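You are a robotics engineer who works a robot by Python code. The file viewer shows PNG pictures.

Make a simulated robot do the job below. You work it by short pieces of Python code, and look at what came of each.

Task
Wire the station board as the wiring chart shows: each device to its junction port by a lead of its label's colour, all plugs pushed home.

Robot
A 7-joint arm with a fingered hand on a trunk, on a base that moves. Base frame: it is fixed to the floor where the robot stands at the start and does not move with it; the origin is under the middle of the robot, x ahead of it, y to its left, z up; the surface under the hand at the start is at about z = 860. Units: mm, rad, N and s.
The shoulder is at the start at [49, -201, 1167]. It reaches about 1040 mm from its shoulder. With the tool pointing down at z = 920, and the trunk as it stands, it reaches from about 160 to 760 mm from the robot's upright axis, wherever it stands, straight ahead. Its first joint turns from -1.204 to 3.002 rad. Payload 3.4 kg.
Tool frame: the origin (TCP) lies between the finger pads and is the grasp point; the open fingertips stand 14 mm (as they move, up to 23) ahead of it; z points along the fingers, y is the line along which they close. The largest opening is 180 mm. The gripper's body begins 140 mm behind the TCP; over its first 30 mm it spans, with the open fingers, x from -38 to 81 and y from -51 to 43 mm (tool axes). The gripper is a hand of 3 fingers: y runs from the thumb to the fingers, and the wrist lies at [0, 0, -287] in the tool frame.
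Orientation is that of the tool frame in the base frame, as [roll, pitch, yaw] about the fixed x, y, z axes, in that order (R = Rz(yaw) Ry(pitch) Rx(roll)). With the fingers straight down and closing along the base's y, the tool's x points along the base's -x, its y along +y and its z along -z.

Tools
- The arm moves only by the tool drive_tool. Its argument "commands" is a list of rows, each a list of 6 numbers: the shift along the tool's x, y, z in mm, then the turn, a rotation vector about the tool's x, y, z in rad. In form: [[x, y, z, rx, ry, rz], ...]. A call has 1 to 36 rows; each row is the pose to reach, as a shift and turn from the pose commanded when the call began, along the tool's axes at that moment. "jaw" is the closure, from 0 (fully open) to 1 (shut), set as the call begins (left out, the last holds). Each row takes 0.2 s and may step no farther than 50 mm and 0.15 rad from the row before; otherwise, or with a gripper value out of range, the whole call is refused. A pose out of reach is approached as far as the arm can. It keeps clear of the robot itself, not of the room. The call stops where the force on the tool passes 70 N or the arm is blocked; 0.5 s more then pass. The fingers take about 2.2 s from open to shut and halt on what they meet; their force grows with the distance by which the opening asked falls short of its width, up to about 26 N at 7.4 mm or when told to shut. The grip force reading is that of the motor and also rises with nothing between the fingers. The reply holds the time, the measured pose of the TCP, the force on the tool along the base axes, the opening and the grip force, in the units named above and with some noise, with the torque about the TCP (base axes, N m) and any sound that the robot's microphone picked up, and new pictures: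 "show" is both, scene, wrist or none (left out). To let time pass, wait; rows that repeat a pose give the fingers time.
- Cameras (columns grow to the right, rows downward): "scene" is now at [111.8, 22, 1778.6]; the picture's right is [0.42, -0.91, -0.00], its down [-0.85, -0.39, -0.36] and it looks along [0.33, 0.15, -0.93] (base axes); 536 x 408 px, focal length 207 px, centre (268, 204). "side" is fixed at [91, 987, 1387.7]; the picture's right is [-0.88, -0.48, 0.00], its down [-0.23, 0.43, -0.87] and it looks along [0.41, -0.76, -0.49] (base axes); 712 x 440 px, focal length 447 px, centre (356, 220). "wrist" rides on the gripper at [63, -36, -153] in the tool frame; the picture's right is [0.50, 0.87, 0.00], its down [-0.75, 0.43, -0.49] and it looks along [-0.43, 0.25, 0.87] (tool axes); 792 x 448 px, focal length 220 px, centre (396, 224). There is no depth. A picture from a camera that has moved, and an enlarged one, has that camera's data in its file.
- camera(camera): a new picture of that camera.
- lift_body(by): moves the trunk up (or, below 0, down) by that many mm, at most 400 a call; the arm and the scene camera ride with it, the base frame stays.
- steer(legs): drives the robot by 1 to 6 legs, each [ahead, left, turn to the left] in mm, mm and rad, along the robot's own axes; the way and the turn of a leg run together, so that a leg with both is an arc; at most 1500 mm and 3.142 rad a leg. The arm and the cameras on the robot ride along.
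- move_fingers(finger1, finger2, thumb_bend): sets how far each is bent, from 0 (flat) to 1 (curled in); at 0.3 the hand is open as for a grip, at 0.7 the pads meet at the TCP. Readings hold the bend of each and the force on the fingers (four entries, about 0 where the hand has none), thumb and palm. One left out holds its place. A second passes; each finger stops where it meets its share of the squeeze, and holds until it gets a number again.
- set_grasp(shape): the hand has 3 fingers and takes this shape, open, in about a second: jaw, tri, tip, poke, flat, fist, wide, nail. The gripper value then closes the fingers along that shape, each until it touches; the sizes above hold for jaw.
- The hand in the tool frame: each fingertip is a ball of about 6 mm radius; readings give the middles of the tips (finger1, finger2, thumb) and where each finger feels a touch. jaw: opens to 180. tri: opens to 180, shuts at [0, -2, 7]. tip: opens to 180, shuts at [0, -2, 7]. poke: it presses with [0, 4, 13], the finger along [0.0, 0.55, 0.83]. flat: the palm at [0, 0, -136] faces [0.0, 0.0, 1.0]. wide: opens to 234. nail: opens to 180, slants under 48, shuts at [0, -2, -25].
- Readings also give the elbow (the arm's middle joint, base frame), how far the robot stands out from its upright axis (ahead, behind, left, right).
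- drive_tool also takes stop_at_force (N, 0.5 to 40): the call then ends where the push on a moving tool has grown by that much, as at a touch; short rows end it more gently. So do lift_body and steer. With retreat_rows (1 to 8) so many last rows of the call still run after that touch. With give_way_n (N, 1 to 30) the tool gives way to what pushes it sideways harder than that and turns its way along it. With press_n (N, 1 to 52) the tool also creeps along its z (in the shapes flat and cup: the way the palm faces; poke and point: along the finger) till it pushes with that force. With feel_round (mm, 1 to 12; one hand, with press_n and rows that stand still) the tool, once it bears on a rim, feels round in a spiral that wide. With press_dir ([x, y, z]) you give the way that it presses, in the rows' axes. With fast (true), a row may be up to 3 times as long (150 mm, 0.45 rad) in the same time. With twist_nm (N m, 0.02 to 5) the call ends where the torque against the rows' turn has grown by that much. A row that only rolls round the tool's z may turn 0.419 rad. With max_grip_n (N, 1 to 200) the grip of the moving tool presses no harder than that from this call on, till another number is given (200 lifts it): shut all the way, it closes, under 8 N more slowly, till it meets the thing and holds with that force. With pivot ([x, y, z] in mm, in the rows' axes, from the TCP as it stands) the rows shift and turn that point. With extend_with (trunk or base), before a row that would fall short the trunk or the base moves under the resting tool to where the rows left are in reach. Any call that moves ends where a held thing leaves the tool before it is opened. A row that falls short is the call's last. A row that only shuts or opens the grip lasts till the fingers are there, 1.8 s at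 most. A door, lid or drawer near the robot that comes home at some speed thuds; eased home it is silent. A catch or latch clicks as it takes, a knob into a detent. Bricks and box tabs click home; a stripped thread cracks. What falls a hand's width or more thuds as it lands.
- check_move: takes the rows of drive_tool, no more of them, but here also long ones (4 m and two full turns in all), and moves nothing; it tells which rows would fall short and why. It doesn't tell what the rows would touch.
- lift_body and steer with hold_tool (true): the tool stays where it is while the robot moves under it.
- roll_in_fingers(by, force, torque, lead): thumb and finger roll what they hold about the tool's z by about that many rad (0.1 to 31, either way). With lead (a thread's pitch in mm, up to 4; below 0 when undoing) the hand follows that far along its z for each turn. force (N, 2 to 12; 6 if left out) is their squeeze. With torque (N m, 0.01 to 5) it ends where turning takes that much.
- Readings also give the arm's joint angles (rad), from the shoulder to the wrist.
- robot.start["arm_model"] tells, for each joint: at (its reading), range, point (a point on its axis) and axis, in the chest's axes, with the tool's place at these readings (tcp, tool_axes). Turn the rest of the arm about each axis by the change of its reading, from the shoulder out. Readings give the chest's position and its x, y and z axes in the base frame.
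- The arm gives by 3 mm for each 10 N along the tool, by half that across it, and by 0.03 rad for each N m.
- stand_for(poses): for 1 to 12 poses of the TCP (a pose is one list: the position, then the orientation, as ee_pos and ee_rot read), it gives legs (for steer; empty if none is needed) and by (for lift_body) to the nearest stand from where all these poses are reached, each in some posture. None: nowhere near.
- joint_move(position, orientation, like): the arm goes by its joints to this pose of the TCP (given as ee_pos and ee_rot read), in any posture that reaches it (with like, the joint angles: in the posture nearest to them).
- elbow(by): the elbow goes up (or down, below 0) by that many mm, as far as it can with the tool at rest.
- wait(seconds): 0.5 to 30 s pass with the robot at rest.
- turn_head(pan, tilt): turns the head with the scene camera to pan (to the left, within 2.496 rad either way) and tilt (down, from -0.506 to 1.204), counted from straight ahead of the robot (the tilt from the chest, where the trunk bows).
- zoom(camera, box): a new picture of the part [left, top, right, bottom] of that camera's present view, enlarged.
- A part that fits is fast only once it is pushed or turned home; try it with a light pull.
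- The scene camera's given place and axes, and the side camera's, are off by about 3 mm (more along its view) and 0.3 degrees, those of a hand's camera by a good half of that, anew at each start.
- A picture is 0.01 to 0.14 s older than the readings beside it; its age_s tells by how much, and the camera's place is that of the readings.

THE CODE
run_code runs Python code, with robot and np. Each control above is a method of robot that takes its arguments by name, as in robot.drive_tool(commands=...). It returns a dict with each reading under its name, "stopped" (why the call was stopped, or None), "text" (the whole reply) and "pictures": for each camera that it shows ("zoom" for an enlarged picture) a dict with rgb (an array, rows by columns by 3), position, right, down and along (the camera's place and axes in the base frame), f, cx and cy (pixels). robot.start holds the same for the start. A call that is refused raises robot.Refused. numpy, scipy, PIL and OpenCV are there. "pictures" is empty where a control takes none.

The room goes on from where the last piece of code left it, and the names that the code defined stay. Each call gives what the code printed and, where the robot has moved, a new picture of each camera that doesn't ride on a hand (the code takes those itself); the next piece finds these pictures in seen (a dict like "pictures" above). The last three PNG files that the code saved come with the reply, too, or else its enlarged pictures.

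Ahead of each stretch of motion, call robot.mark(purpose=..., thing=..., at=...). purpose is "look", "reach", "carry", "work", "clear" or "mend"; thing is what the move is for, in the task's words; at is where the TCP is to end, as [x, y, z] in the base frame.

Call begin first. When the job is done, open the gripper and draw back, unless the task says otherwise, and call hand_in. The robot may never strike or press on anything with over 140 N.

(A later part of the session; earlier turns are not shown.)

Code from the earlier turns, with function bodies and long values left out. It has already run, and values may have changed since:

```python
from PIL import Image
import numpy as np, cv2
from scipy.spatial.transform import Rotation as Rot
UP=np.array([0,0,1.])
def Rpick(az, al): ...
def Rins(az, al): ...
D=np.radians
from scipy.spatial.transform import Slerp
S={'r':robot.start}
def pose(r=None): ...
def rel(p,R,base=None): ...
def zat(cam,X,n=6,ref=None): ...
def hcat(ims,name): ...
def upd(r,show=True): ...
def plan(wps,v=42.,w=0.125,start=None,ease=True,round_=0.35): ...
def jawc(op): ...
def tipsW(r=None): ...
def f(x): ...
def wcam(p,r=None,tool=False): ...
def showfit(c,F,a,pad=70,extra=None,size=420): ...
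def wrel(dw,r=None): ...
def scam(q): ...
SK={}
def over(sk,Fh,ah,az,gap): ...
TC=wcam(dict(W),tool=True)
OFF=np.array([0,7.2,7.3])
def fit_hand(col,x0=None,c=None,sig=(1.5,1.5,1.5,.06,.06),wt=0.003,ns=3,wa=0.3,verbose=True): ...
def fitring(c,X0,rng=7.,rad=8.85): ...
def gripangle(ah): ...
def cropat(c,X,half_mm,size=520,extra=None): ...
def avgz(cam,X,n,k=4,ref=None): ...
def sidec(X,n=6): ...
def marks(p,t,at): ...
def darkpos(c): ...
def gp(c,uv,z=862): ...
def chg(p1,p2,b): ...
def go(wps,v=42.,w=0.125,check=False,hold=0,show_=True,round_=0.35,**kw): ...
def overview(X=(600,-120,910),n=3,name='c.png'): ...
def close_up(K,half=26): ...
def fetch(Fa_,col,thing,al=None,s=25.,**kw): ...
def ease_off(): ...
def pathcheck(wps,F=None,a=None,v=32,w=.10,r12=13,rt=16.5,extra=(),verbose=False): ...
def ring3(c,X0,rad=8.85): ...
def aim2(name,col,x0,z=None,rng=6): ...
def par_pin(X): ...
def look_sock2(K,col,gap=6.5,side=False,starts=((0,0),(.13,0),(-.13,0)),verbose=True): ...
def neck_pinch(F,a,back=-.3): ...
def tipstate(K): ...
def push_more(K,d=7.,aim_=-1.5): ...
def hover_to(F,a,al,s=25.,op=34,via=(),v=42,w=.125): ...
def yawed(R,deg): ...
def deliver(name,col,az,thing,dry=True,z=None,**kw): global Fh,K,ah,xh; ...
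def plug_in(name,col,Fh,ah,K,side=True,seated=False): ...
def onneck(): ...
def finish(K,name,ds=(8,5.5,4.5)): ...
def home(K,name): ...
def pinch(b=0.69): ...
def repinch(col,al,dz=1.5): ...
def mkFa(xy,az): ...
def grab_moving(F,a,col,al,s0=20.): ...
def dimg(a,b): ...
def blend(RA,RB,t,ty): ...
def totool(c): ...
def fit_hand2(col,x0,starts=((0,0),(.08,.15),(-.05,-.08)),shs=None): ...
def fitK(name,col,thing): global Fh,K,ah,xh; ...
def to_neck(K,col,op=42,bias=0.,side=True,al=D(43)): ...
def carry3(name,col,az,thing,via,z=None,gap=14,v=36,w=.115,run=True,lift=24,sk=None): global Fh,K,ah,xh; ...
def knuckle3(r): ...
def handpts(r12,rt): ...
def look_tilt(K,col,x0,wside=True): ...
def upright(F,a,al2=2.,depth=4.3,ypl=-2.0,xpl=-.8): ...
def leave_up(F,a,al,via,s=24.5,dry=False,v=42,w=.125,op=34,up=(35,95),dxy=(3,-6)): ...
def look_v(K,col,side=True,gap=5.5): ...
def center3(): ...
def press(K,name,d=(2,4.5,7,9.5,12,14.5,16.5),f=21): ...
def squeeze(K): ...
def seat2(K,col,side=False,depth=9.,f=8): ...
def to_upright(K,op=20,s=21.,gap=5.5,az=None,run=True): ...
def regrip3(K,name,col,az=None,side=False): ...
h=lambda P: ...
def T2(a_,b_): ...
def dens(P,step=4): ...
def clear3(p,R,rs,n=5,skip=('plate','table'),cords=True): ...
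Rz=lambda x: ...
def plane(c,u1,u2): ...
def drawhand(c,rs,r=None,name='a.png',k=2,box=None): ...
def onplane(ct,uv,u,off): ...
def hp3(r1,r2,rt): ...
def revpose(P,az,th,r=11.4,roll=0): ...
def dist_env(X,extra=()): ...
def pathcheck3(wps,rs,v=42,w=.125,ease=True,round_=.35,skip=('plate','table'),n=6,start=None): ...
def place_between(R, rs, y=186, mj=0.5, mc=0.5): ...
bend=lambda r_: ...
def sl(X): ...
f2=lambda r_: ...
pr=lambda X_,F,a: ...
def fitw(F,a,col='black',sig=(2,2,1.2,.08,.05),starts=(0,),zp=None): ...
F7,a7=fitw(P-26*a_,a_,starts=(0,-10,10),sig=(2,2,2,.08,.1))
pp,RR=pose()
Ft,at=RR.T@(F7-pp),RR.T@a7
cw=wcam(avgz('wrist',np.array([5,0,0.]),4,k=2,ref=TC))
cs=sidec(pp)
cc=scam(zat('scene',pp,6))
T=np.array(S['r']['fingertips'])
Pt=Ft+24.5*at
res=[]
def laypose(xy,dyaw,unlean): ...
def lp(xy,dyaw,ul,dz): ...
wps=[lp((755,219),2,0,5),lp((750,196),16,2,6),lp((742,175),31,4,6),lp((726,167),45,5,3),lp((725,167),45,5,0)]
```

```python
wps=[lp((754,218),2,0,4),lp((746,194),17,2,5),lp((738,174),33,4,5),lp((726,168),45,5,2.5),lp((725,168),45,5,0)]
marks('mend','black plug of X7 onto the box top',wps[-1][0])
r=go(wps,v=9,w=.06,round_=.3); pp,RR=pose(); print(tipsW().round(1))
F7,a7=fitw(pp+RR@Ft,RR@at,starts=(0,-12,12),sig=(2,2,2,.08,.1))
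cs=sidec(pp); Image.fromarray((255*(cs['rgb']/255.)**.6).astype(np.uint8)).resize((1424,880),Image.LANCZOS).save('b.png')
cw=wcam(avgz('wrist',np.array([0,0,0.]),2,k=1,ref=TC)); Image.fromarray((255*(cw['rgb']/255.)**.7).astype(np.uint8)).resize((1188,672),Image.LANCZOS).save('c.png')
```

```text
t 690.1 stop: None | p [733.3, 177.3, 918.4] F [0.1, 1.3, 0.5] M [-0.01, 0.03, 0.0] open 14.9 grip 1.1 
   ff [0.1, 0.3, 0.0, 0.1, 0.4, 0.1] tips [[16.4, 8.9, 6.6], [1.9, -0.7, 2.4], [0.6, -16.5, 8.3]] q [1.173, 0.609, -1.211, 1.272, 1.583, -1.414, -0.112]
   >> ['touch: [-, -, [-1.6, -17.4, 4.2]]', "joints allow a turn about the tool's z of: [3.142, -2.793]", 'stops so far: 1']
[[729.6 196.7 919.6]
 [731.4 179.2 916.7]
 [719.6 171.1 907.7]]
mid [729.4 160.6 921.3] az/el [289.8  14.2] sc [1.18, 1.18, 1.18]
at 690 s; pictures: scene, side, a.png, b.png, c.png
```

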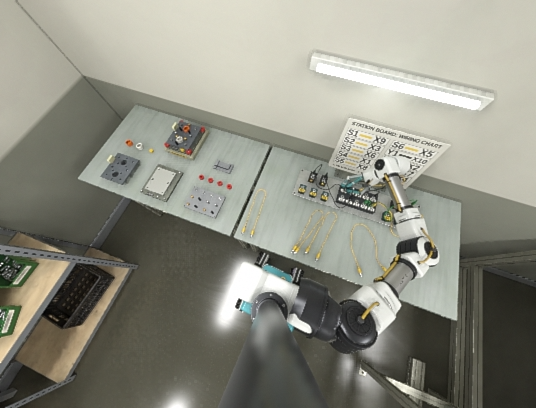

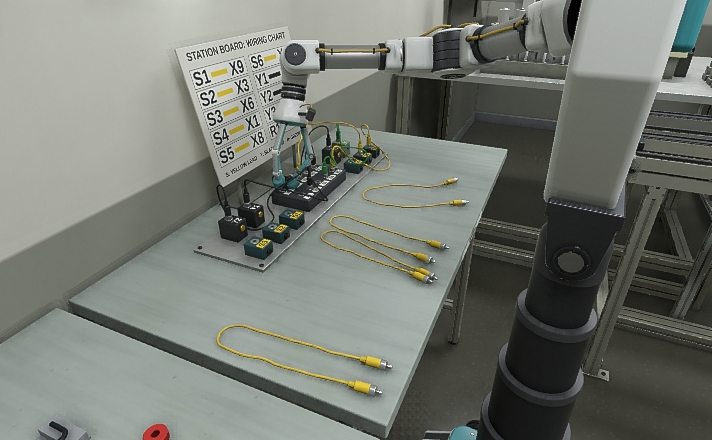

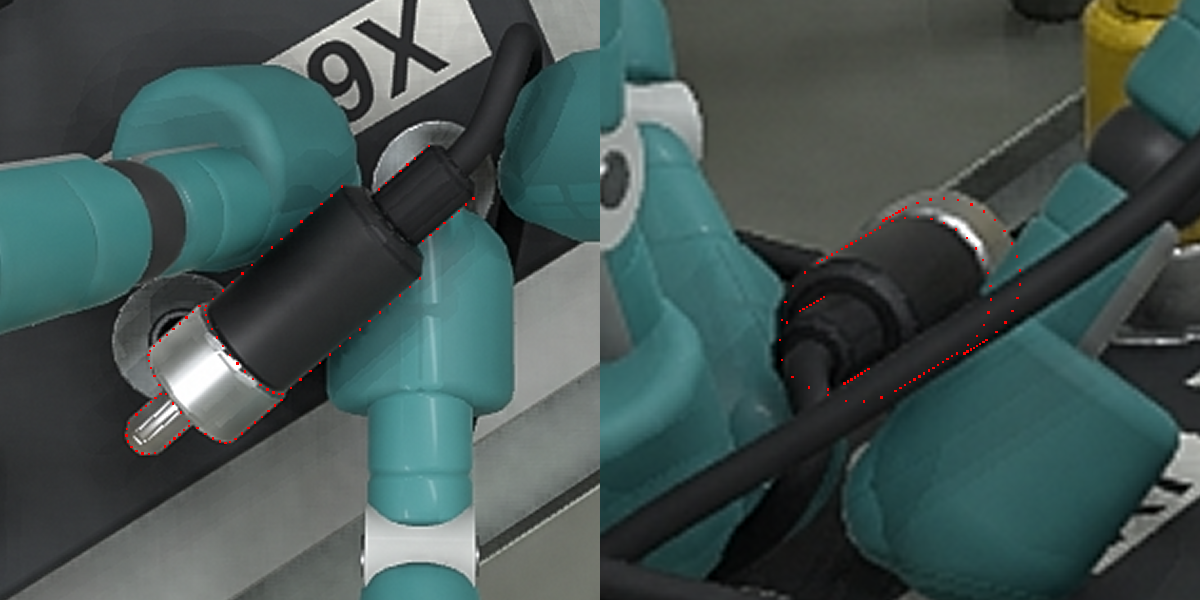

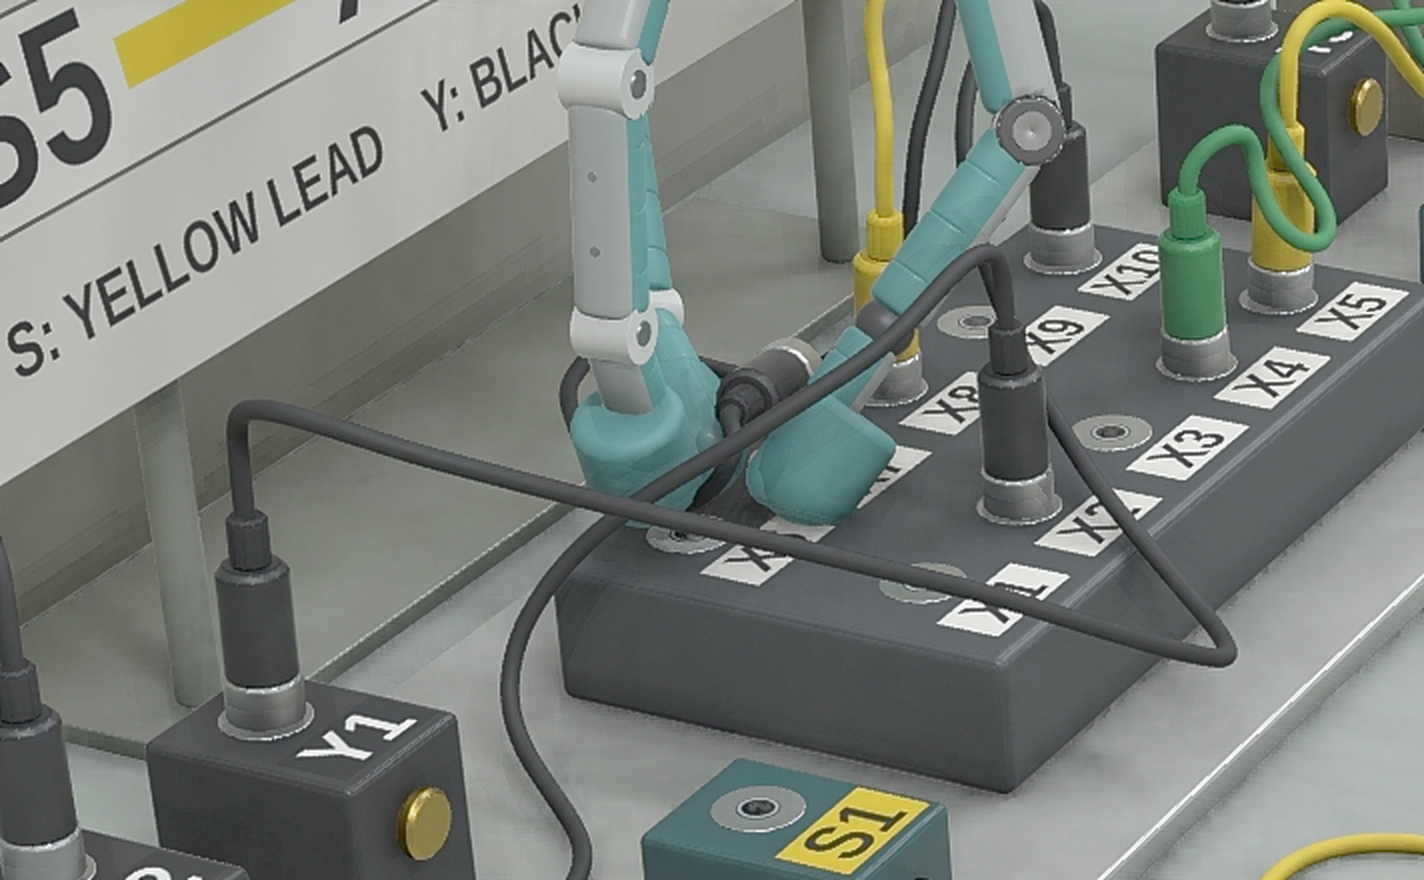

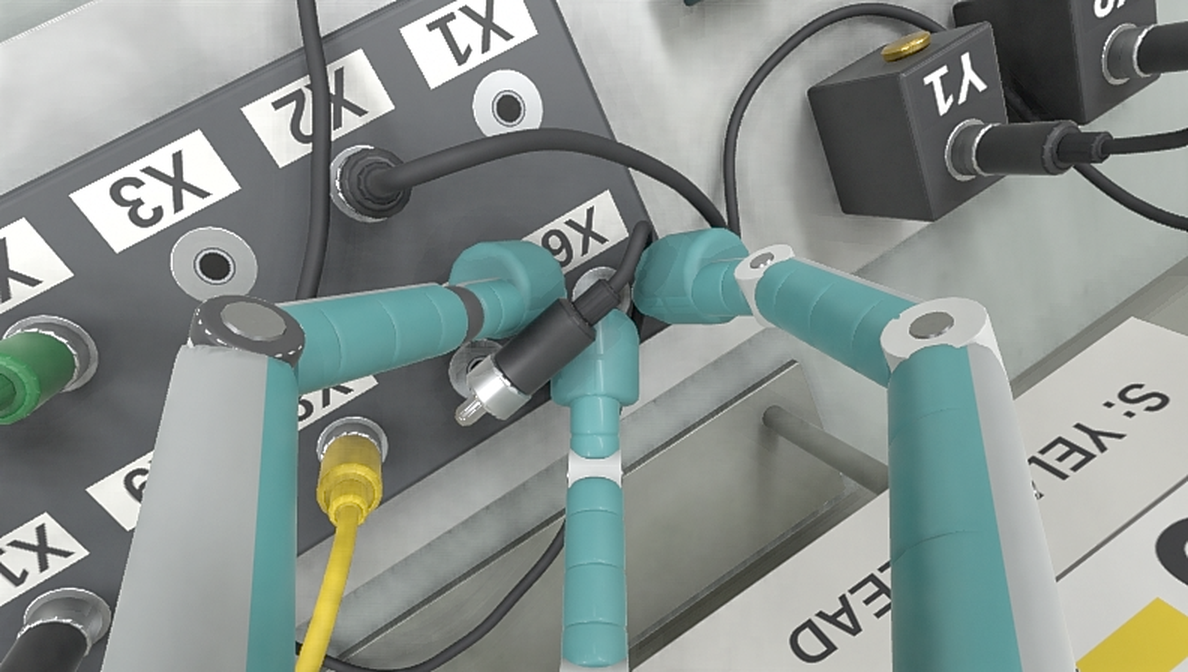

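```python
r=upd(robot.move_fingers(finger2=bend(11),thumb_bend=bend(20))); pp,RR=pose(); print(tipsW().round(1))
a_=a7*[1,1,.5]; a_/=np.linalg.norm(a_); F7,a7=fitw(np.array([734,146,906.]),a_,starts=(0,-15,15),sig=(3,3,2,.1,.12))
cw=wcam(avgz('wrist',np.array([0,0,0.]),2,k=1,ref=TC)); Image.fromarray((255*(cw['rgb']/255.)**.7).astype(np.uint8)).resize((1188,672),Image.LANCZOS).save('c.png')
```

```text
t 691.4 stop: None | p [733.6, 177.8, 919.7] F [1.2, 0.6, 1.3] M [0.02, -0.01, 0.06] open 20.1 grip 1.2 
   ff [0.0, 0.0, 0.0, 0.0, 1.8, 0.1] tips [[16.4, 8.9, 6.6], [-10.4, 5.5, 7.9], [-0.3, -22.6, 7.9]] q [1.175, 0.607, -1.211, 1.269, 1.583, -1.417, -0.112]
   >> ['mean force: [0.43, -0.25, 1.51]', 'touch: [-, -, [-4.3, -24.7, 14.7]]', 'stops so far: 1']
[[729.9 197.2 920.9]
 [743.9 176.8 910. ]
 [715.7 167.2 907.9]]
mid [730.3 162.3 908. ] az/el [273.    7.6] sc [1.15, 1.09, 1.03]
at 692 s; pictures: scene, side, a.png, c.png
```

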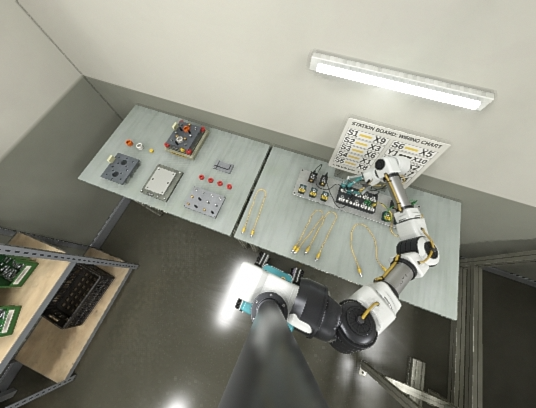

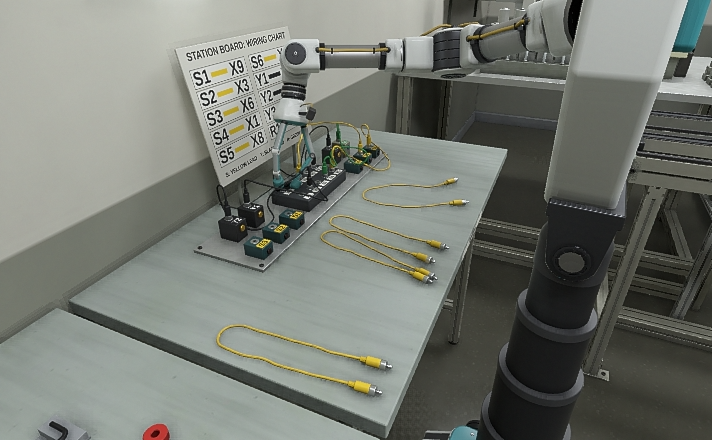

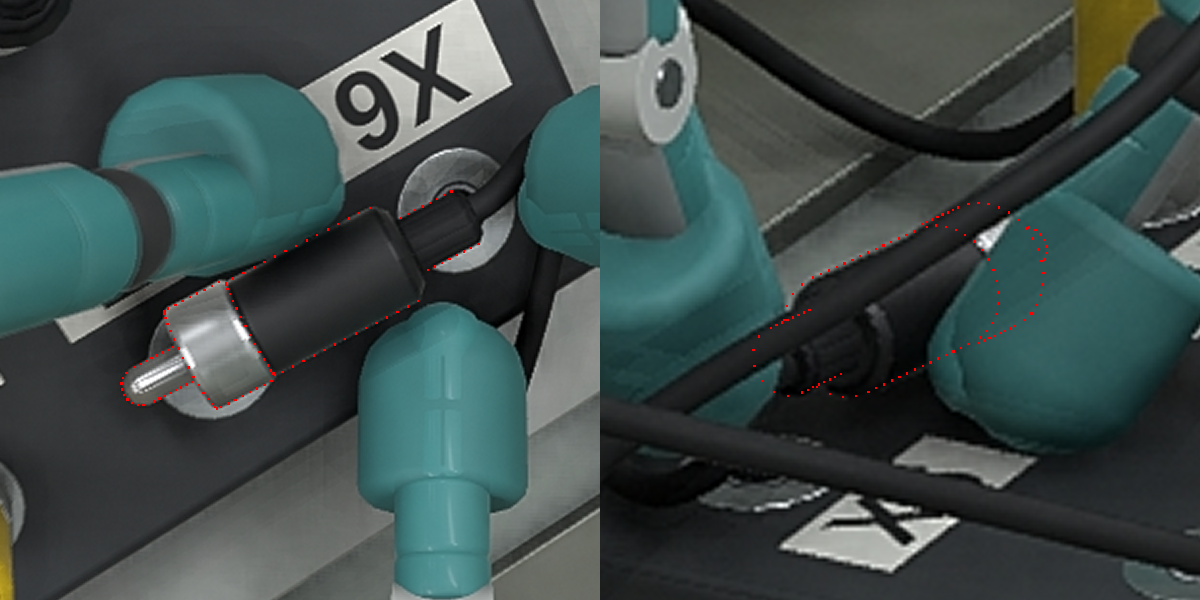

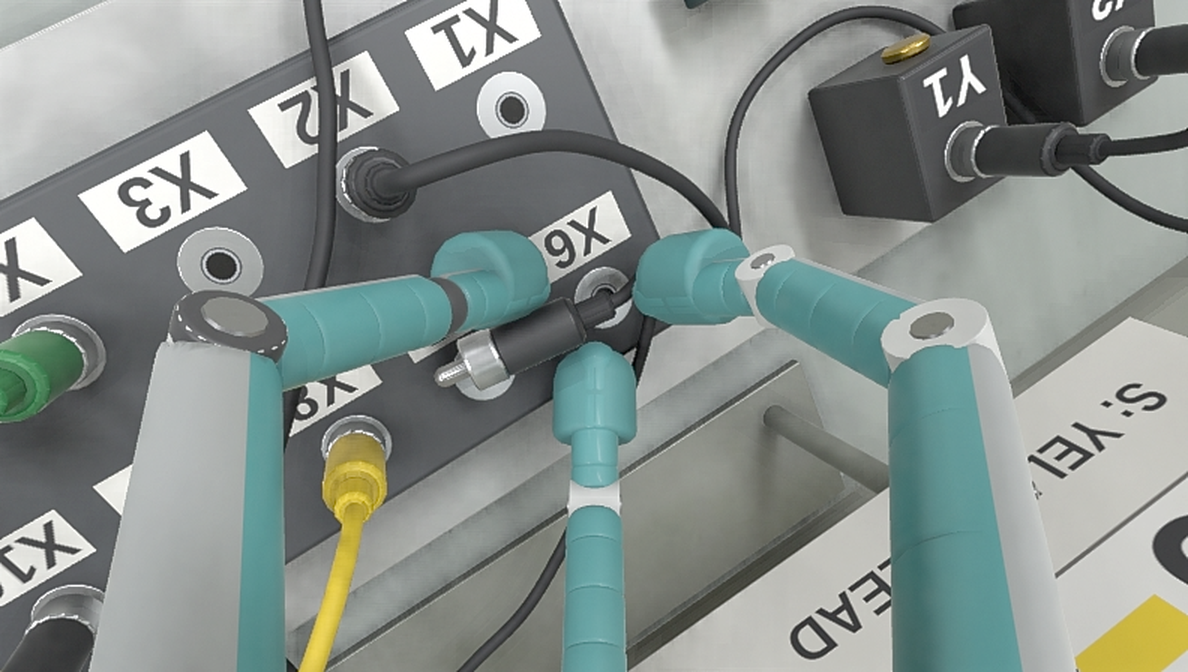

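```python
el=np.arcsin(a7[2]); P7=F7+24.5*a7; Rk=Rpick(np.arctan2(-a7[1],-a7[0]),D(42)+el); pk=P7+UP*.5-Rk@OFF; hv=pk+Rk@np.array([3,-8,-20.])
pp,RR=pose(); sl_=Slerp([0,1],Rot.from_matrix([RR,Rk])); Q=lambda t: sl_([t]).as_matrix()[0]
wps=[(pp+UP*12,RR),(pp+[-2,2,30],Q(.1)),(np.array([727,180,955.]),Q(.5)),(hv+UP*8,Q(.92)),(hv,Rk)]
print(pk.round(1),hv.round(1),clear3(pk,Rk,(15.8,15.8,15.8),5,skip=('J','plate','table')))
pl=pathcheck3(wps,(20,20,20),v=30,w=.125,round_=.25,n=8)
for az_ in (205,215,225,235):
    R=Rins(D(az_),D(42)); p=np.array([733.5,148,899+5+24.5])-R@np.array([0,6.5,8.]); print(az_,clear3(p,R,(12.7,12.7,16),5,skip=('J','plate','table')),'\n   upright',clear3(np.array([733.5,148,925.]),Rins(D(az_),0),(16,16,16),4,skip=('J','plate','table')))
```

```text
[729.9 169.9 919.9] [726.5 176.6 940.3] [(9.7, 'cX2@68', 'f1_4'), (14.3, 'chart', 'f2_13'), (25.9, 'cY1@128', 'f1_13'), (27.8, 'post', 'f2_13'), (31.5, 'plugX2', 'f1_1')]
13 rows; [(-5.3, 'cX2@60', 'f1_1', 0.89), (8.9, 'chart', 'f2_13', 0.32), (10.6, 'cX10@132', 'th_7', 0.0), (12.2, 'J', 'th_0', 0.0), (13.8, 'plugX2', 'th_6', 0.0), (20.1, 'post', 'f2_13', 0.77), (27.2, 'cY1@120', 'f1_13', 0.98), (35.0, 'plugX8', 'th_7', 0.0)] every row is in reach
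205 [(-6.6, 'cX8@28', 'f2_7'), (2.9, 'cX10@140', 'th_5'), (6.1, 'plugX8', 'f2_3'), (6.7, 'plugX2', 'th_5'), (12.5, 'cX2@48', 'f1_5')] 
   upright [(7.3, 'cX10@132', 'th_4'), (16.1, 'plugX2', 'th_4'), (17.1, 'cX2@12', 'th_6'), (17.9, 'plugX8', 'f2_2')]
215 [(-8.6, 'cX8@40', 'f2_9'), (5.9, 'cX10@132', 'th_5'), (8.0, 'plugX8', 'f2_3'), (10.1, 'cX2@40', 'f1_5'), (15.4, 'plugX2', 'th_4')] 
   upright [(5.7, 'cX10@124', 'th_5'), (14.3, 'cX2@76', 'f1_4'), (20.3, 'plugX2', 'th_4'), (20.6, 'chart', 'f2_13')]
225 [(-6.8, 'cX8@52', 'f2_11'), (8.4, 'cX10@124', 'th_5'), (8.4, 'cX2@36', 'f1_5'), (10.1, 'plugX4', 'th_12'), (10.9, 'plugX8', 'f2_3')] 
   upright [(5.3, 'cX10@120', 'th_5'), (9.7, 'cX2@72', 'f1_5'), (16.6, 'chart', 'f2_13'), (17.4, 'plugX8', 'th_3')]
235 [(-5.6, 'plugX4', 'th_12'), (-2.5, 'cX8@68', 'f2_14'), (7.9, 'cX2@28', 'f1_5'), (10.7, 'cX10@116', 'th_5'), (12.5, 'plugX8', 'th_2')] 
   upright [(5.4, 'cX2@64', 'f1_5'), (5.9, 'cX10@112', 'th_5'), (12.7, 'plugX8', 'th_3'), (14.1, 'chart', 'f2_13')]
at 692 s; pictures: scene, side
```

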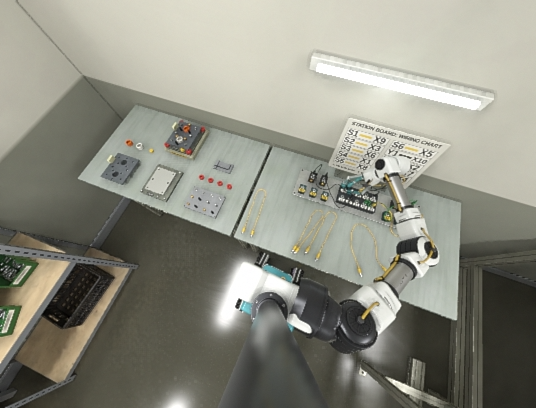

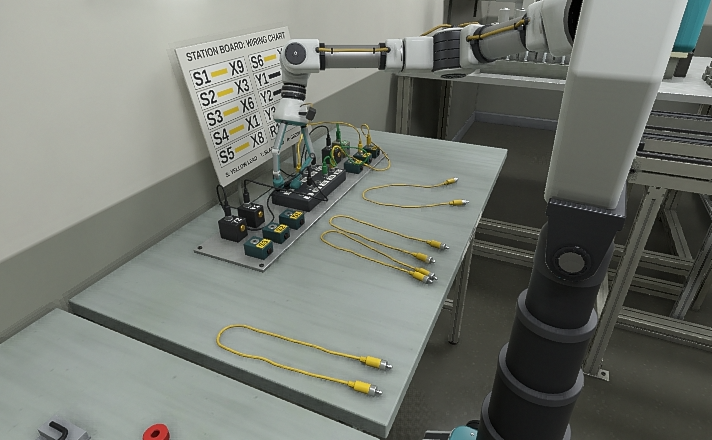

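```python
hv=pk+np.array([1,-3,18.])
wps=[(pp+UP*12+[-.7,0,0],RR),(pp+[-2,-2,28],Q(.1)),(np.array([728,168,955.]),Q(.5)),(hv+UP*10,Q(.92)),(hv,Rk)]
pl=pathcheck3(wps,(19,19,19),v=30,w=.125,round_=.25,n=5)
marks('mend','black plug of X7, usual grasp',pk)
r=go(wps,v=30,round_=.25,jaw=jawc(26),max_grip_n=10); pp,RR=pose()
F7,a7=fitw(F7,a7,starts=(0,-8),sig=(2,2,1.5,.08,.08)); nr=np.array([a7[1],-a7[0],0]); nr/=np.linalg.norm(nr)
cw=wcam(avgz('wrist',np.array([0,0,10.]),2,k=1,ref=TC)); Image.fromarray((255*(cw['rgb']/255.)**.7).astype(np.uint8)).resize((1188,672),Image.LANCZOS).save('c.png')
print('X7',fitring(wcam(avgz('wrist',RR.T@(np.array([731,187,899])-pp),5,k=2,ref=TC)),np.array([731,187.5,898.7]),5))
```

```text
13 rows; [(-7.1, 'cX2@56', 'f1_3', 0.93), (9.1, 'chart', 'f2_13', 0.33), (11.1, 'cX10@132', 'th_7', 0.0), (12.5, 'J', 'th_0', 0.0), (14.0, 'plugX2', 'th_6', 0.0)] every row is in reach
t 695.3 stop: None | p [729.6, 168.0, 938.3] F [-0.7, 0.7, -0.2] M [0.0, 0.01, -0.04] open 24.4 grip 0.0 
   ff [0.1, 0.1, 0.0, 0.0, 0.1, 0.1] tips [[16.4, 8.9, 6.6], [-16.2, 8.2, 8.3], [0.0, -19.3, 6.9]] q [1.367, 0.185, -1.798, 1.201, 1.091, -1.855, -0.557]
   >> ["joints allow a turn about the tool's z of: [3.665, -2.443]", 'stops so far: 1']
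mid [723.8 160.2 910.9] az/el [280.3   8.1] sc [0.88, 0.87]
X7 (array([731.9, 187.8, 898.7]), 0.9384146332740784)
at 695 s; pictures: scene, side, a.png, c.png
```

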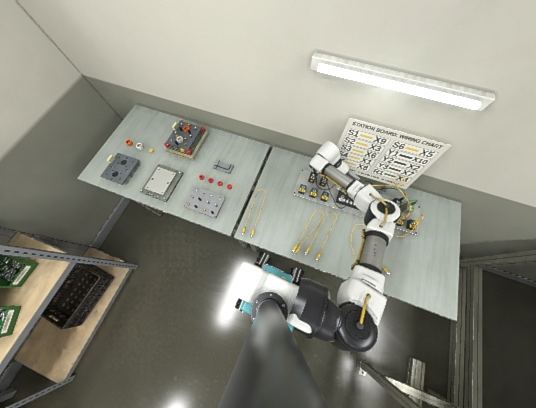

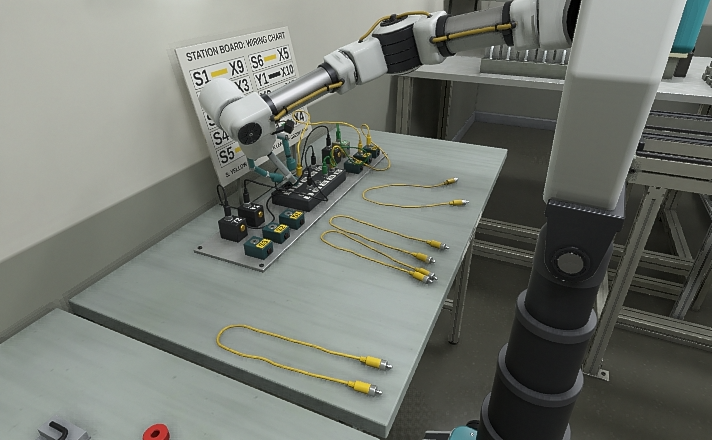

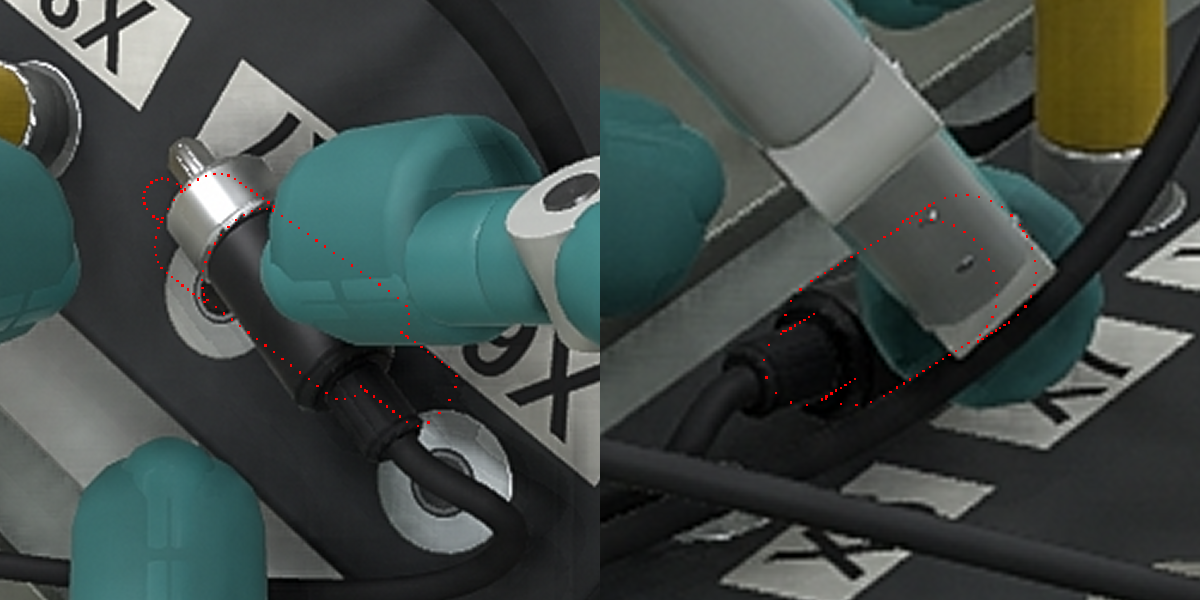

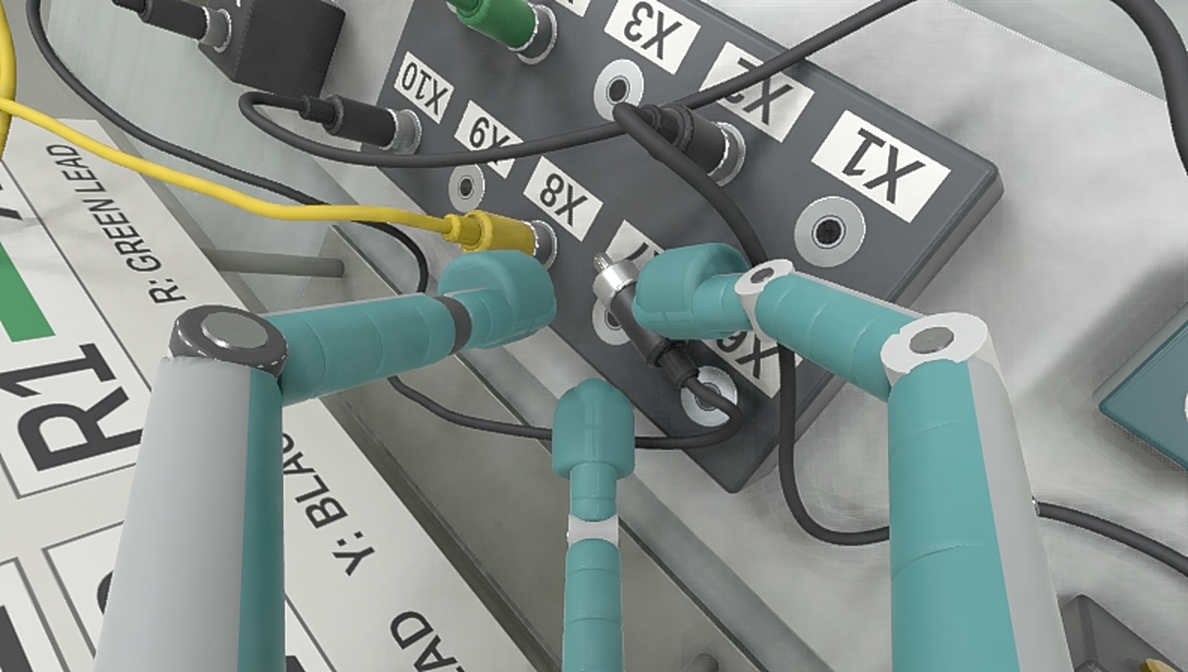

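```python
Fq,aq=mkFa((728.5,162),263); Fq[2]=906; aq=np.array([aq[0],aq[1],.13]); aq/=np.linalg.norm(aq)
F7,a7=fitw(Fq,aq,starts=(0,-5,4),sig=(1.2,1.2,.8,.05,.05),zp=906.2)
```

```text
mid [724.9 158.8 908. ] az/el [264.    6.4] sc [0.93, 0.89, 0.89]
at 695 s; pictures: a.png
```

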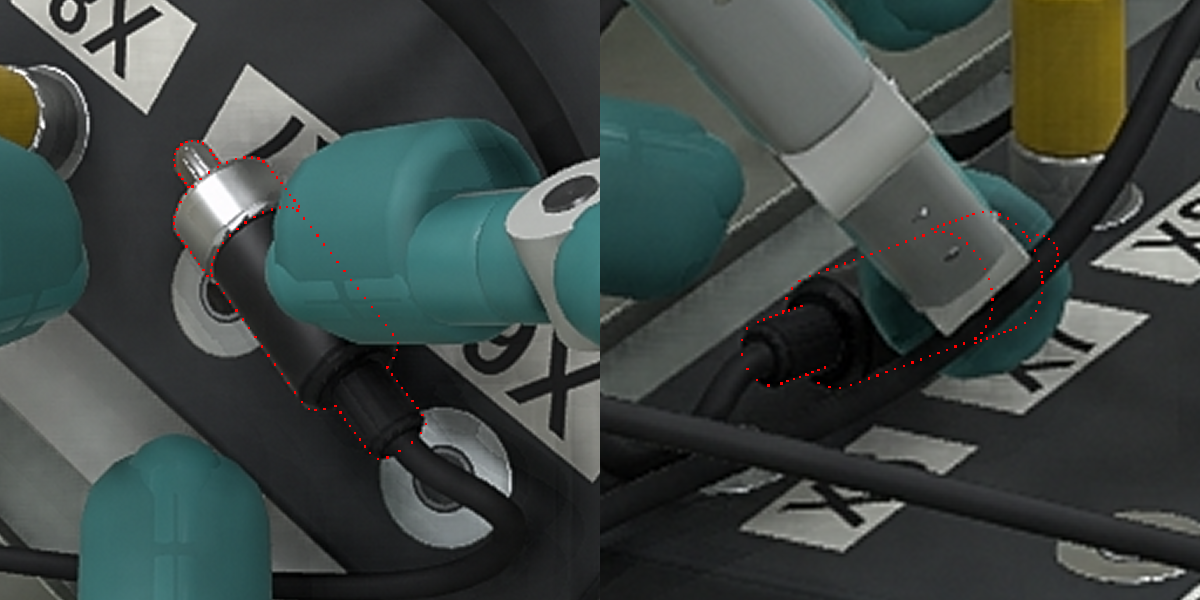

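```python
el=np.arcsin(a7[2]); P7=F7+24*a7; Rk=Rpick(np.arctan2(-a7[1],-a7[0]),D(42)+el); pk=P7+UP*.3-Rk@np.array([0,7.6,7.]); pp,RR=pose()
print(clear3(pk,Rk,(15.8,15.8,15.8),4,skip=('J','plate','table')))
pl=plan([(pk+UP*9,Rk),(pk,Rk)],v=5,w=.05,round_=.2)
r=upd(robot.drive_tool(commands=[[float(x) for x in rel(*q)] for q in pl],jaw=jawc(19),stop_at_force=3)); nr=np.array([a7[1],-a7[0],0]); nr/=np.linalg.norm(nr); nu=np.cross(nr,a7)
rel7=lambda: [[round(float((t-F7)@e),1) for e in (a7,nr,nu)] for t in tipsW()]
print(rel7()); F7,a7=fitw(F7,a7,sig=(1.2,1.2,.8,.05,.05),zp=906.2); nr=np.array([a7[1],-a7[0],0]); nr/=np.linalg.norm(nr); nu=np.cross(nr,a7); print(rel7())
```

```text
[(8.8, 'chart', 'f2_13'), (10.6, 'cX2@68', 'f1_4'), (24.3, 'post', 'f2_13'), (27.5, 'plugX2', 'f1_0')]
t 697.3 stop: None | p [725.3, 163.6, 918.4] F [-1.1, 0.0, 1.0] M [0.02, -0.01, 0.01] open 19.2 grip 0.0 
   ff [0.3, 0.3, 0.0, 0.0, 0.1, 0.0] tips [[13.4, 8.0, 7.0], [-14.4, 8.0, 6.8], [-0.5, -16.2, 6.1]] q [1.332, 0.091, -1.81, 0.983, 1.141, -1.859, -0.517]
   >> ["joints allow a turn about the tool's z of: [3.665, -2.443]", 'stops so far: 1']
[[22.1, -13.5, -0.9], [22.1, 14.3, -0.7], [6.6, 0.4, 17.8]]
mid [723.9 158.6 909. ] az/el [263.6  10.3] sc [0.94]
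[[22.0, -12.5, -2.3], [22.3, 15.3, -2.1], [8.0, 1.4, 17.4]]
at 698 s; pictures: scene, side, a.png
```

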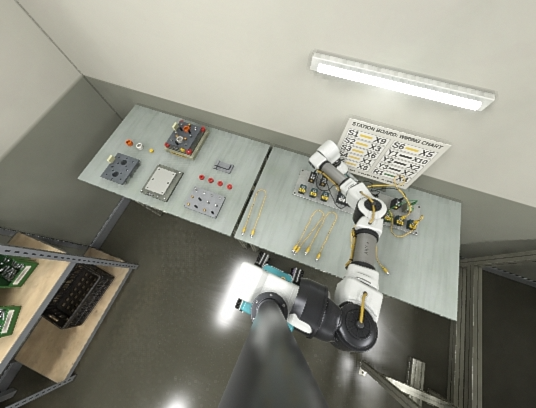

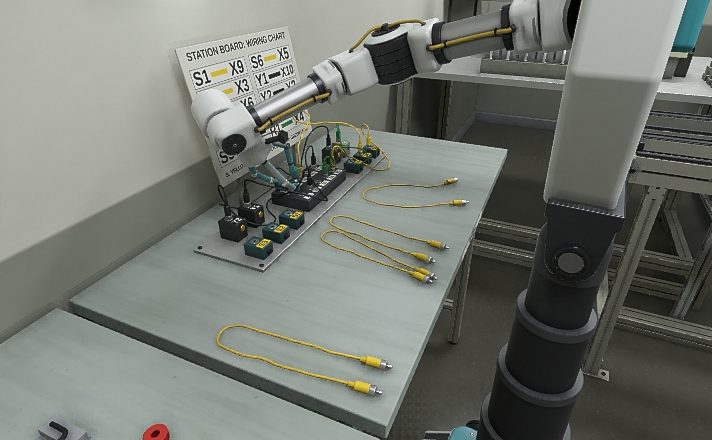

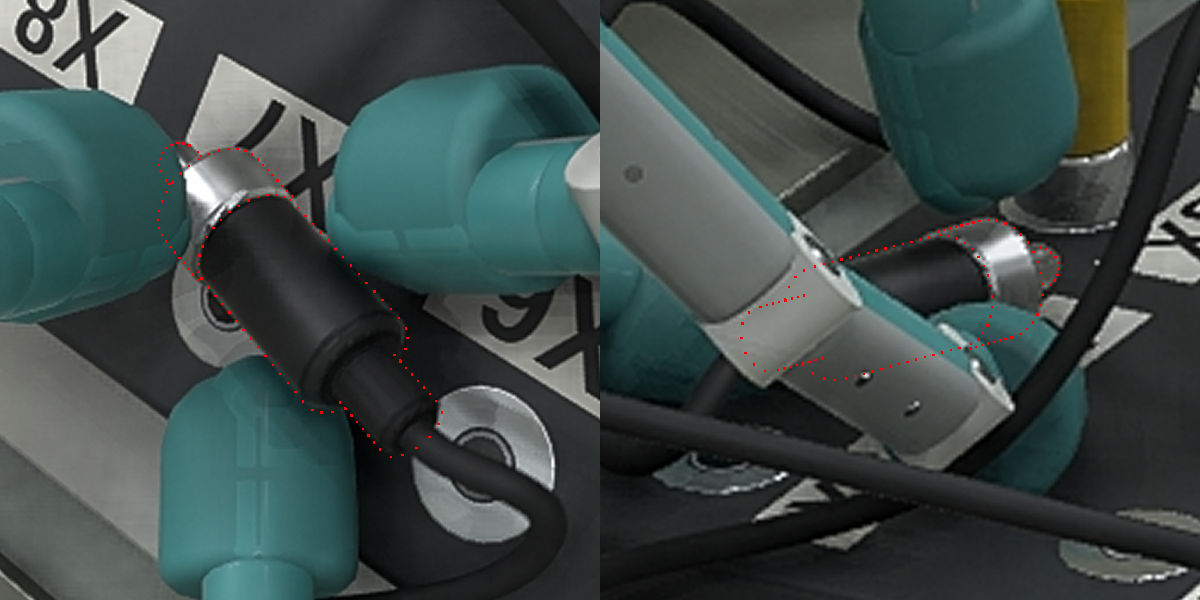

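```python
r=upd(robot.drive_tool(commands=[wrel(a7*2+nu*1.9-nr*.6)])); print(rel7())
r=pinch(); xh,Fh,ah,c=fit_hand('black',x0=[0,6,9.5,0,D(40)],ns=2); ga=gripangle(ah); print('grip angle',ga)
pp,RR=pose(); cw=wcam(avgz('wrist',np.array([0,15,0.]),2,k=1,ref=TC))
hcat([showfit(c,Fh,ah,size=600,pad=150),cropat(cw,pp+RR@[0,15,0],70,600)],'a.png')
```

```text
t 698.2 stop: None | p [726.0, 165.1, 919.6] F [0.4, 0.2, 0.9] M [0.02, 0.05, -0.02] open 20.1 grip 0.0 
   ff [0.0, 0.0, 0.0, 0.0, 0.1, 0.0] tips [[14.2, 7.6, 6.4], [-14.4, 8.0, 6.8], [-0.5, -16.2, 6.1]] q [1.333, 0.087, -1.808, 0.983, 1.143, -1.862, -0.517]
   >> ["joints allow a turn about the tool's z of: [3.665, -2.443]", 'stops so far: 1']
[[24.0, -12.8, -0.7], [24.1, 15.8, -1.3], [9.7, 2.0, 18.3]]
t 699.2 stop: None | p [726.1, 165.2, 919.7] F [0.0, 0.5, 0.1] M [0.04, 0.02, 0.0] open 9.9 grip 5.5 
   ff [5.4, 5.7, 0.0, 0.0, 0.0, 0.1] tips [[11.6, 5.9, 8.8], [-10.3, 5.3, 7.7], [-0.5, -16.2, 6.1]] q [1.333, 0.087, -1.808, 0.983, 1.141, -1.862, -0.517]
   >> ['mean force: [0.2, -0.23, 0.47]', 'touch: [[7.5, 4.8, 7.6], [-5.7, 4.8, 7.7], -]', 'stops so far: 1']
[[714.4, 165.0, 909.2], [736.2, 162.9, 910.4]]
hand fit [0.5  4.4  7.81] yaw/al [-0.36 34.8 ] s_pinch 24.3 high -1.2 sc 0.470 tip [  0.29 -14.72  35.32] others [([-0.4, 34.8], 0.47)]
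grip angle (-12.9, 21.9)
at 699 s; pictures: scene, side, a.png
```

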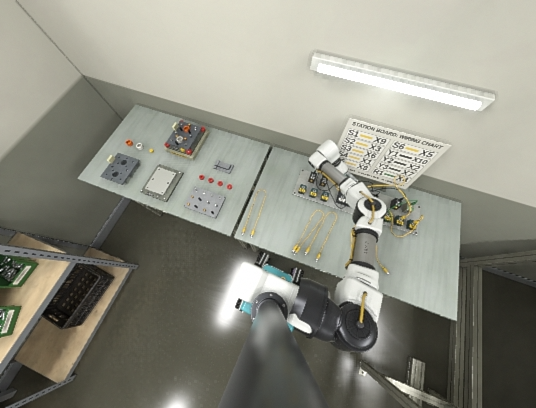

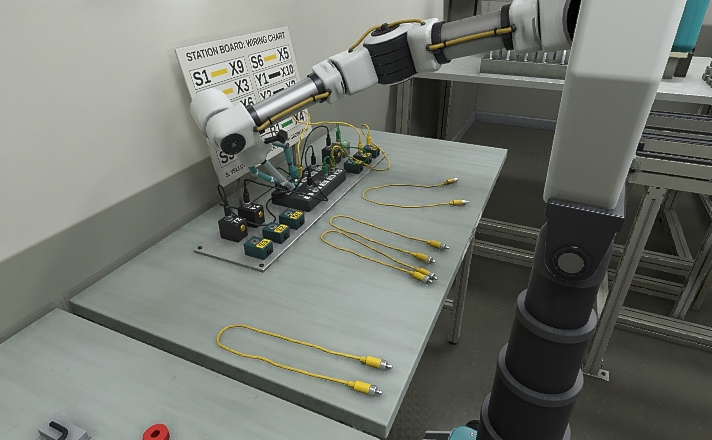

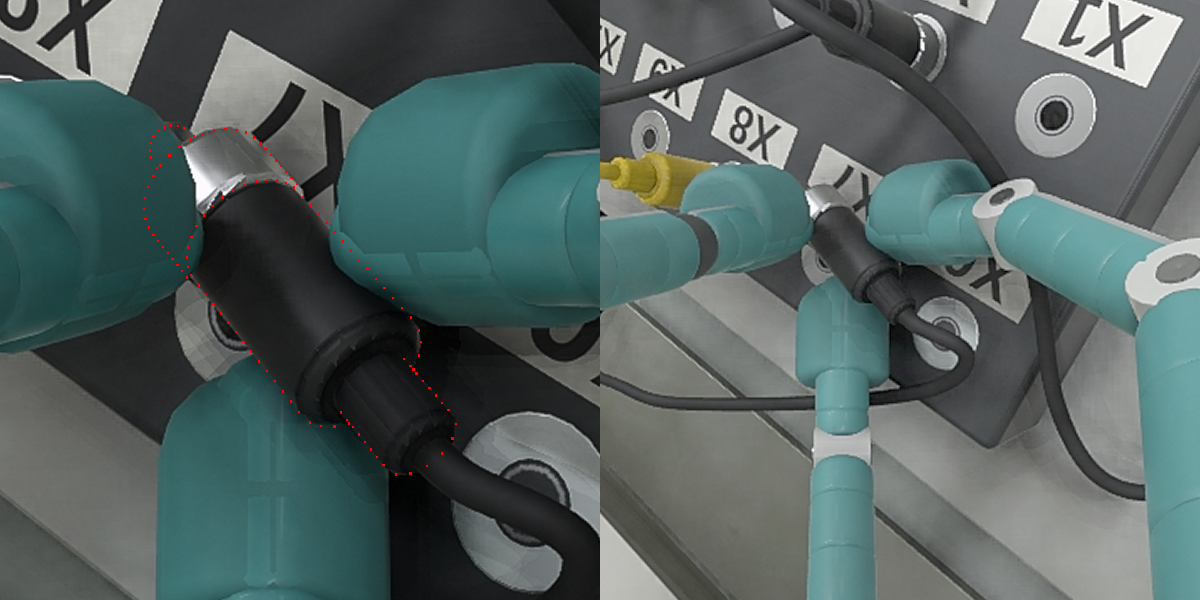

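```python
xh,Fh,ah=fit_hand2('black',xh)
SK['X7']=np.array([733.8,148.3,898.9]); pp,RR=pose(); rs=(12.8,11.8,16.2)
for az_ in (215,225,235,245):
    p,R=over(SK['X7'],Fh,ah,D(az_),-4); print(az_,clear3(p,R,rs,5,skip=('J','plate','table')))
def turnup(name,az_,via,gap=14):
    p,R=over(SK[name],Fh,ah,D(az_),gap); Pp=Fh+24*ah; sl_=Slerp([0,1],Rot.from_matrix([RR,R])); wps=[]
    for x_,y_,z_,t in via: Q=sl_([t]).as_matrix()[0]; wps.append((np.array([x_,y_,z_],float)-Q@Pp,Q))
    return wps+[(p,R)]
wps=turnup('X7',235,[(727,165,925,.04),(731,163,946,.35),(734,155,952,.75)])
pl=pathcheck3(wps,rs,v=25,w=.115,n=7); print([(q+Q@(Fh-9.5*ah)).round().tolist() for q,Q in pl])
```

```text
[0.4 5.3 7. ] [ 1.6 39.4] [-0.4 -0.5] tip [  1.3 -16.   32.9] sc 0.888
[0.9 4.  6.8] [-3.7 28.9] [-1.  -3.3] tip [ -1.2 -12.2  36.1] sc 0.842
[0.4 4.9 6.7] [-4.7 28.3] [ 0.1 -4.1] tip [ -2.4 -10.9  36.1] sc 0.785
215 [(-5.5, 'cX8@48', 'f2_10'), (3.4, 'cX10@132', 'th_5'), (10.5, 'plugX8', 'f2_3'), (11.1, 'cX2@44', 'f1_5'), (15.8, 'plugX2', 'th_5')]
225 [(-1.9, 'cX8@52', 'f2_11'), (5.9, 'cX10@120', 'th_5'), (9.1, 'cX2@40', 'f1_5'), (11.3, 'plugX4', 'th_12'), (13.6, 'plugX8', 'f2_3')]
235 [(-2.4, 'plugX4', 'th_12'), (3.6, 'cX8@68', 'f2_14'), (7.9, 'cX10@112', 'th_6'), (8.1, 'cX2@32', 'f1_5'), (11.8, 'plugX8', 'th_2')]
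245 [(-1.9, 'plugX4', 'th_12'), (5.8, 'plugX8', 'th_3'), (6.9, 'cX8@76', 'f2_16'), (8.1, 'cX2@24', 'f1_5'), (9.6, 'cX10@100', 'th_7')]
15 rows; [(-8.1, 'cX10@108', 'th_5', 0.98), (-5.3, 'cX2@60', 'f1_4', 0.08), (10.9, 'chart', 'f2_13', 0.0), (11.8, 'J', 'f1_0', 0.0), (12.0, 'plugX8', 'th_2', 0.98), (12.8, 'plugX4', 'th_11', 0.98), (13.5, 'cX8@52', 'f2_9', 0.98)] every row is in reach
[[722.0, 132.0, 915.0], [722.0, 133.0, 919.0], [723.0, 134.0, 921.0], [724.0, 135.0, 923.0], [724.0, 136.0, 925.0], [725.0, 138.0, 925.0], [726.0, 139.0, 923.0], [727.0, 140.0, 922.0], [728.0, 141.0, 921.0], [729.0, 143.0, 921.0], [731.0, 144.0, 919.0], [732.0, 146.0, 917.0], [733.0, 147.0, 915.0], [733.0, 148.0, 913.0], [734.0, 148.0, 913.0]]
at 699 s; pictures: scene, side, a.png
```

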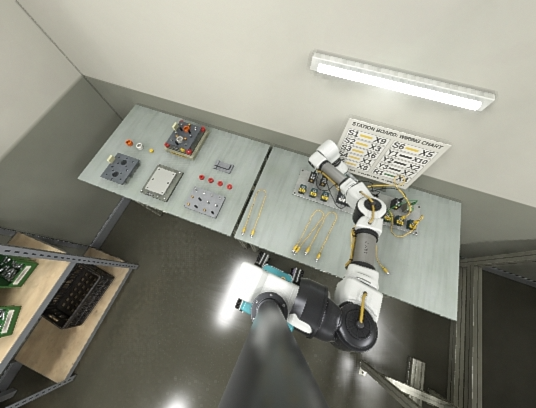

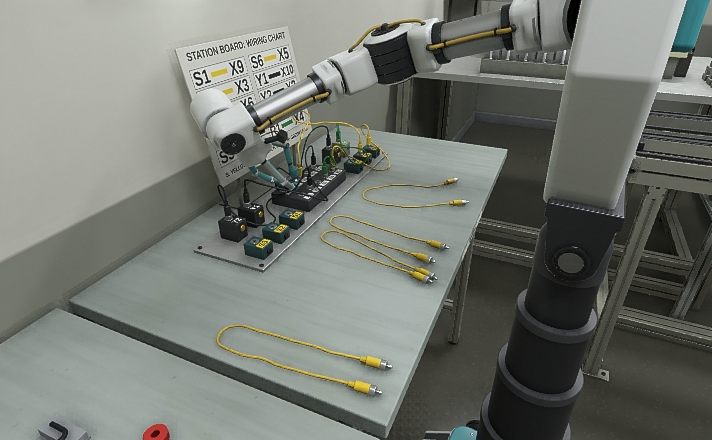

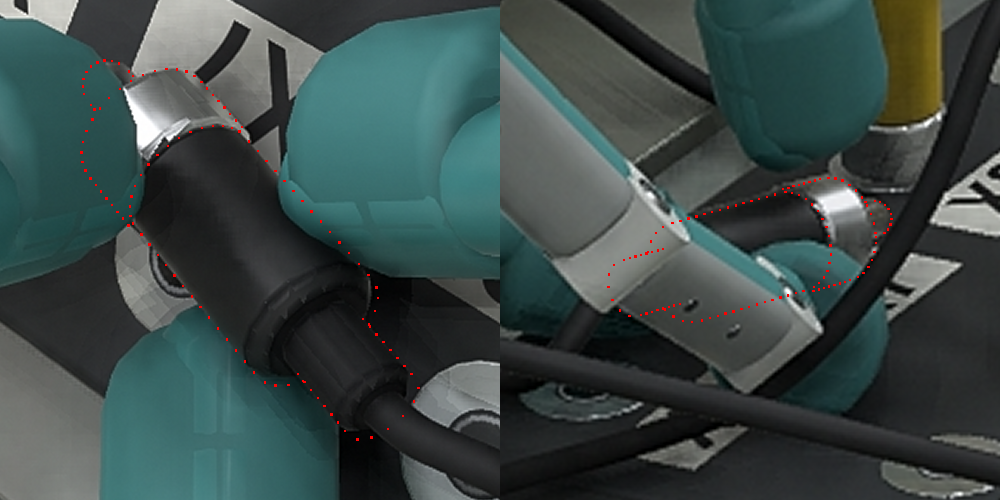

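```python
wps=turnup('X7',226,[(727,165,923,.04),(731,163,945,.35),(734,155,951,.75)])
pl=pathcheck3(wps,rs,v=25,w=.115,n=6)
marks('mend','black plug back to X7',wps[-1][0]-UP*14)
r=go(wps,v=25,w=.115); print('grip',gripangle(ah))
xh,Fh,ah,K=aim2('X7','black',xh)
cw=wcam(avgz('wrist',np.array([0,0,10.]),2,k=1,ref=TC)); Image.fromarray((255*(cw['rgb']/255.)**.7).astype(np.uint8)).resize((1188,672),Image.LANCZOS).save('b.png'); overview((720,120,930),6)
```

```text
15 rows; [(-5.5, 'cX2@64', 'f1_4', 0.07), (-5.4, 'cX10@116', 'th_4', 0.98), (8.1, 'cX8@48', 'f2_8', 0.98), (10.7, 'chart', 'f2_13', 0.0), (11.2, 'J', 'f1_0', 0.0), (16.8, 'plugX8', 'th_2', 0.98)] every row is in reach
t 702.8 stop: None | p [727.1, 141.8, 948.8] F [0.2, 0.3, -0.7] M [0.0, -0.02, -0.02] open 10.6 grip 5.9 
   ff [5.5, 5.6, 0.1, 0.1, 0.0, 0.0] tips [[11.0, 7.0, 9.5], [-10.6, 6.0, 7.6], [-0.5, -16.2, 6.1]] q [0.969, 1.023, -1.234, 1.874, 1.185, -0.798, 0.014]
   >> ['touch: [[6.8, 7.3, 9.0], [-7.6, 5.9, 8.0], -]', "joints allow a turn about the tool's z of: [3.142, -3.142]", 'stops so far: 1']
grip (0.7, 21.7)
hand fit [([-0.6, 6.2, 10.2], [2.4, 36.7], [0.8, -13.8, 37.1], 0.492), ([-0.7, 6.1, 10.4], [2.4, 36.6], [0.7, -13.8, 37.2], 0.488)]
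ring [734.8 148.2 898.9] 0.85 refined [734.76 148.05 898.9 ] radius 8.99 n 63 -> dz 2.2
tip-socket [ 1.18  2.81 12.47] axis [-0.02 -0.05  1.  ]
at 703 s; pictures: scene, side, a.png, b.png, c.png
```

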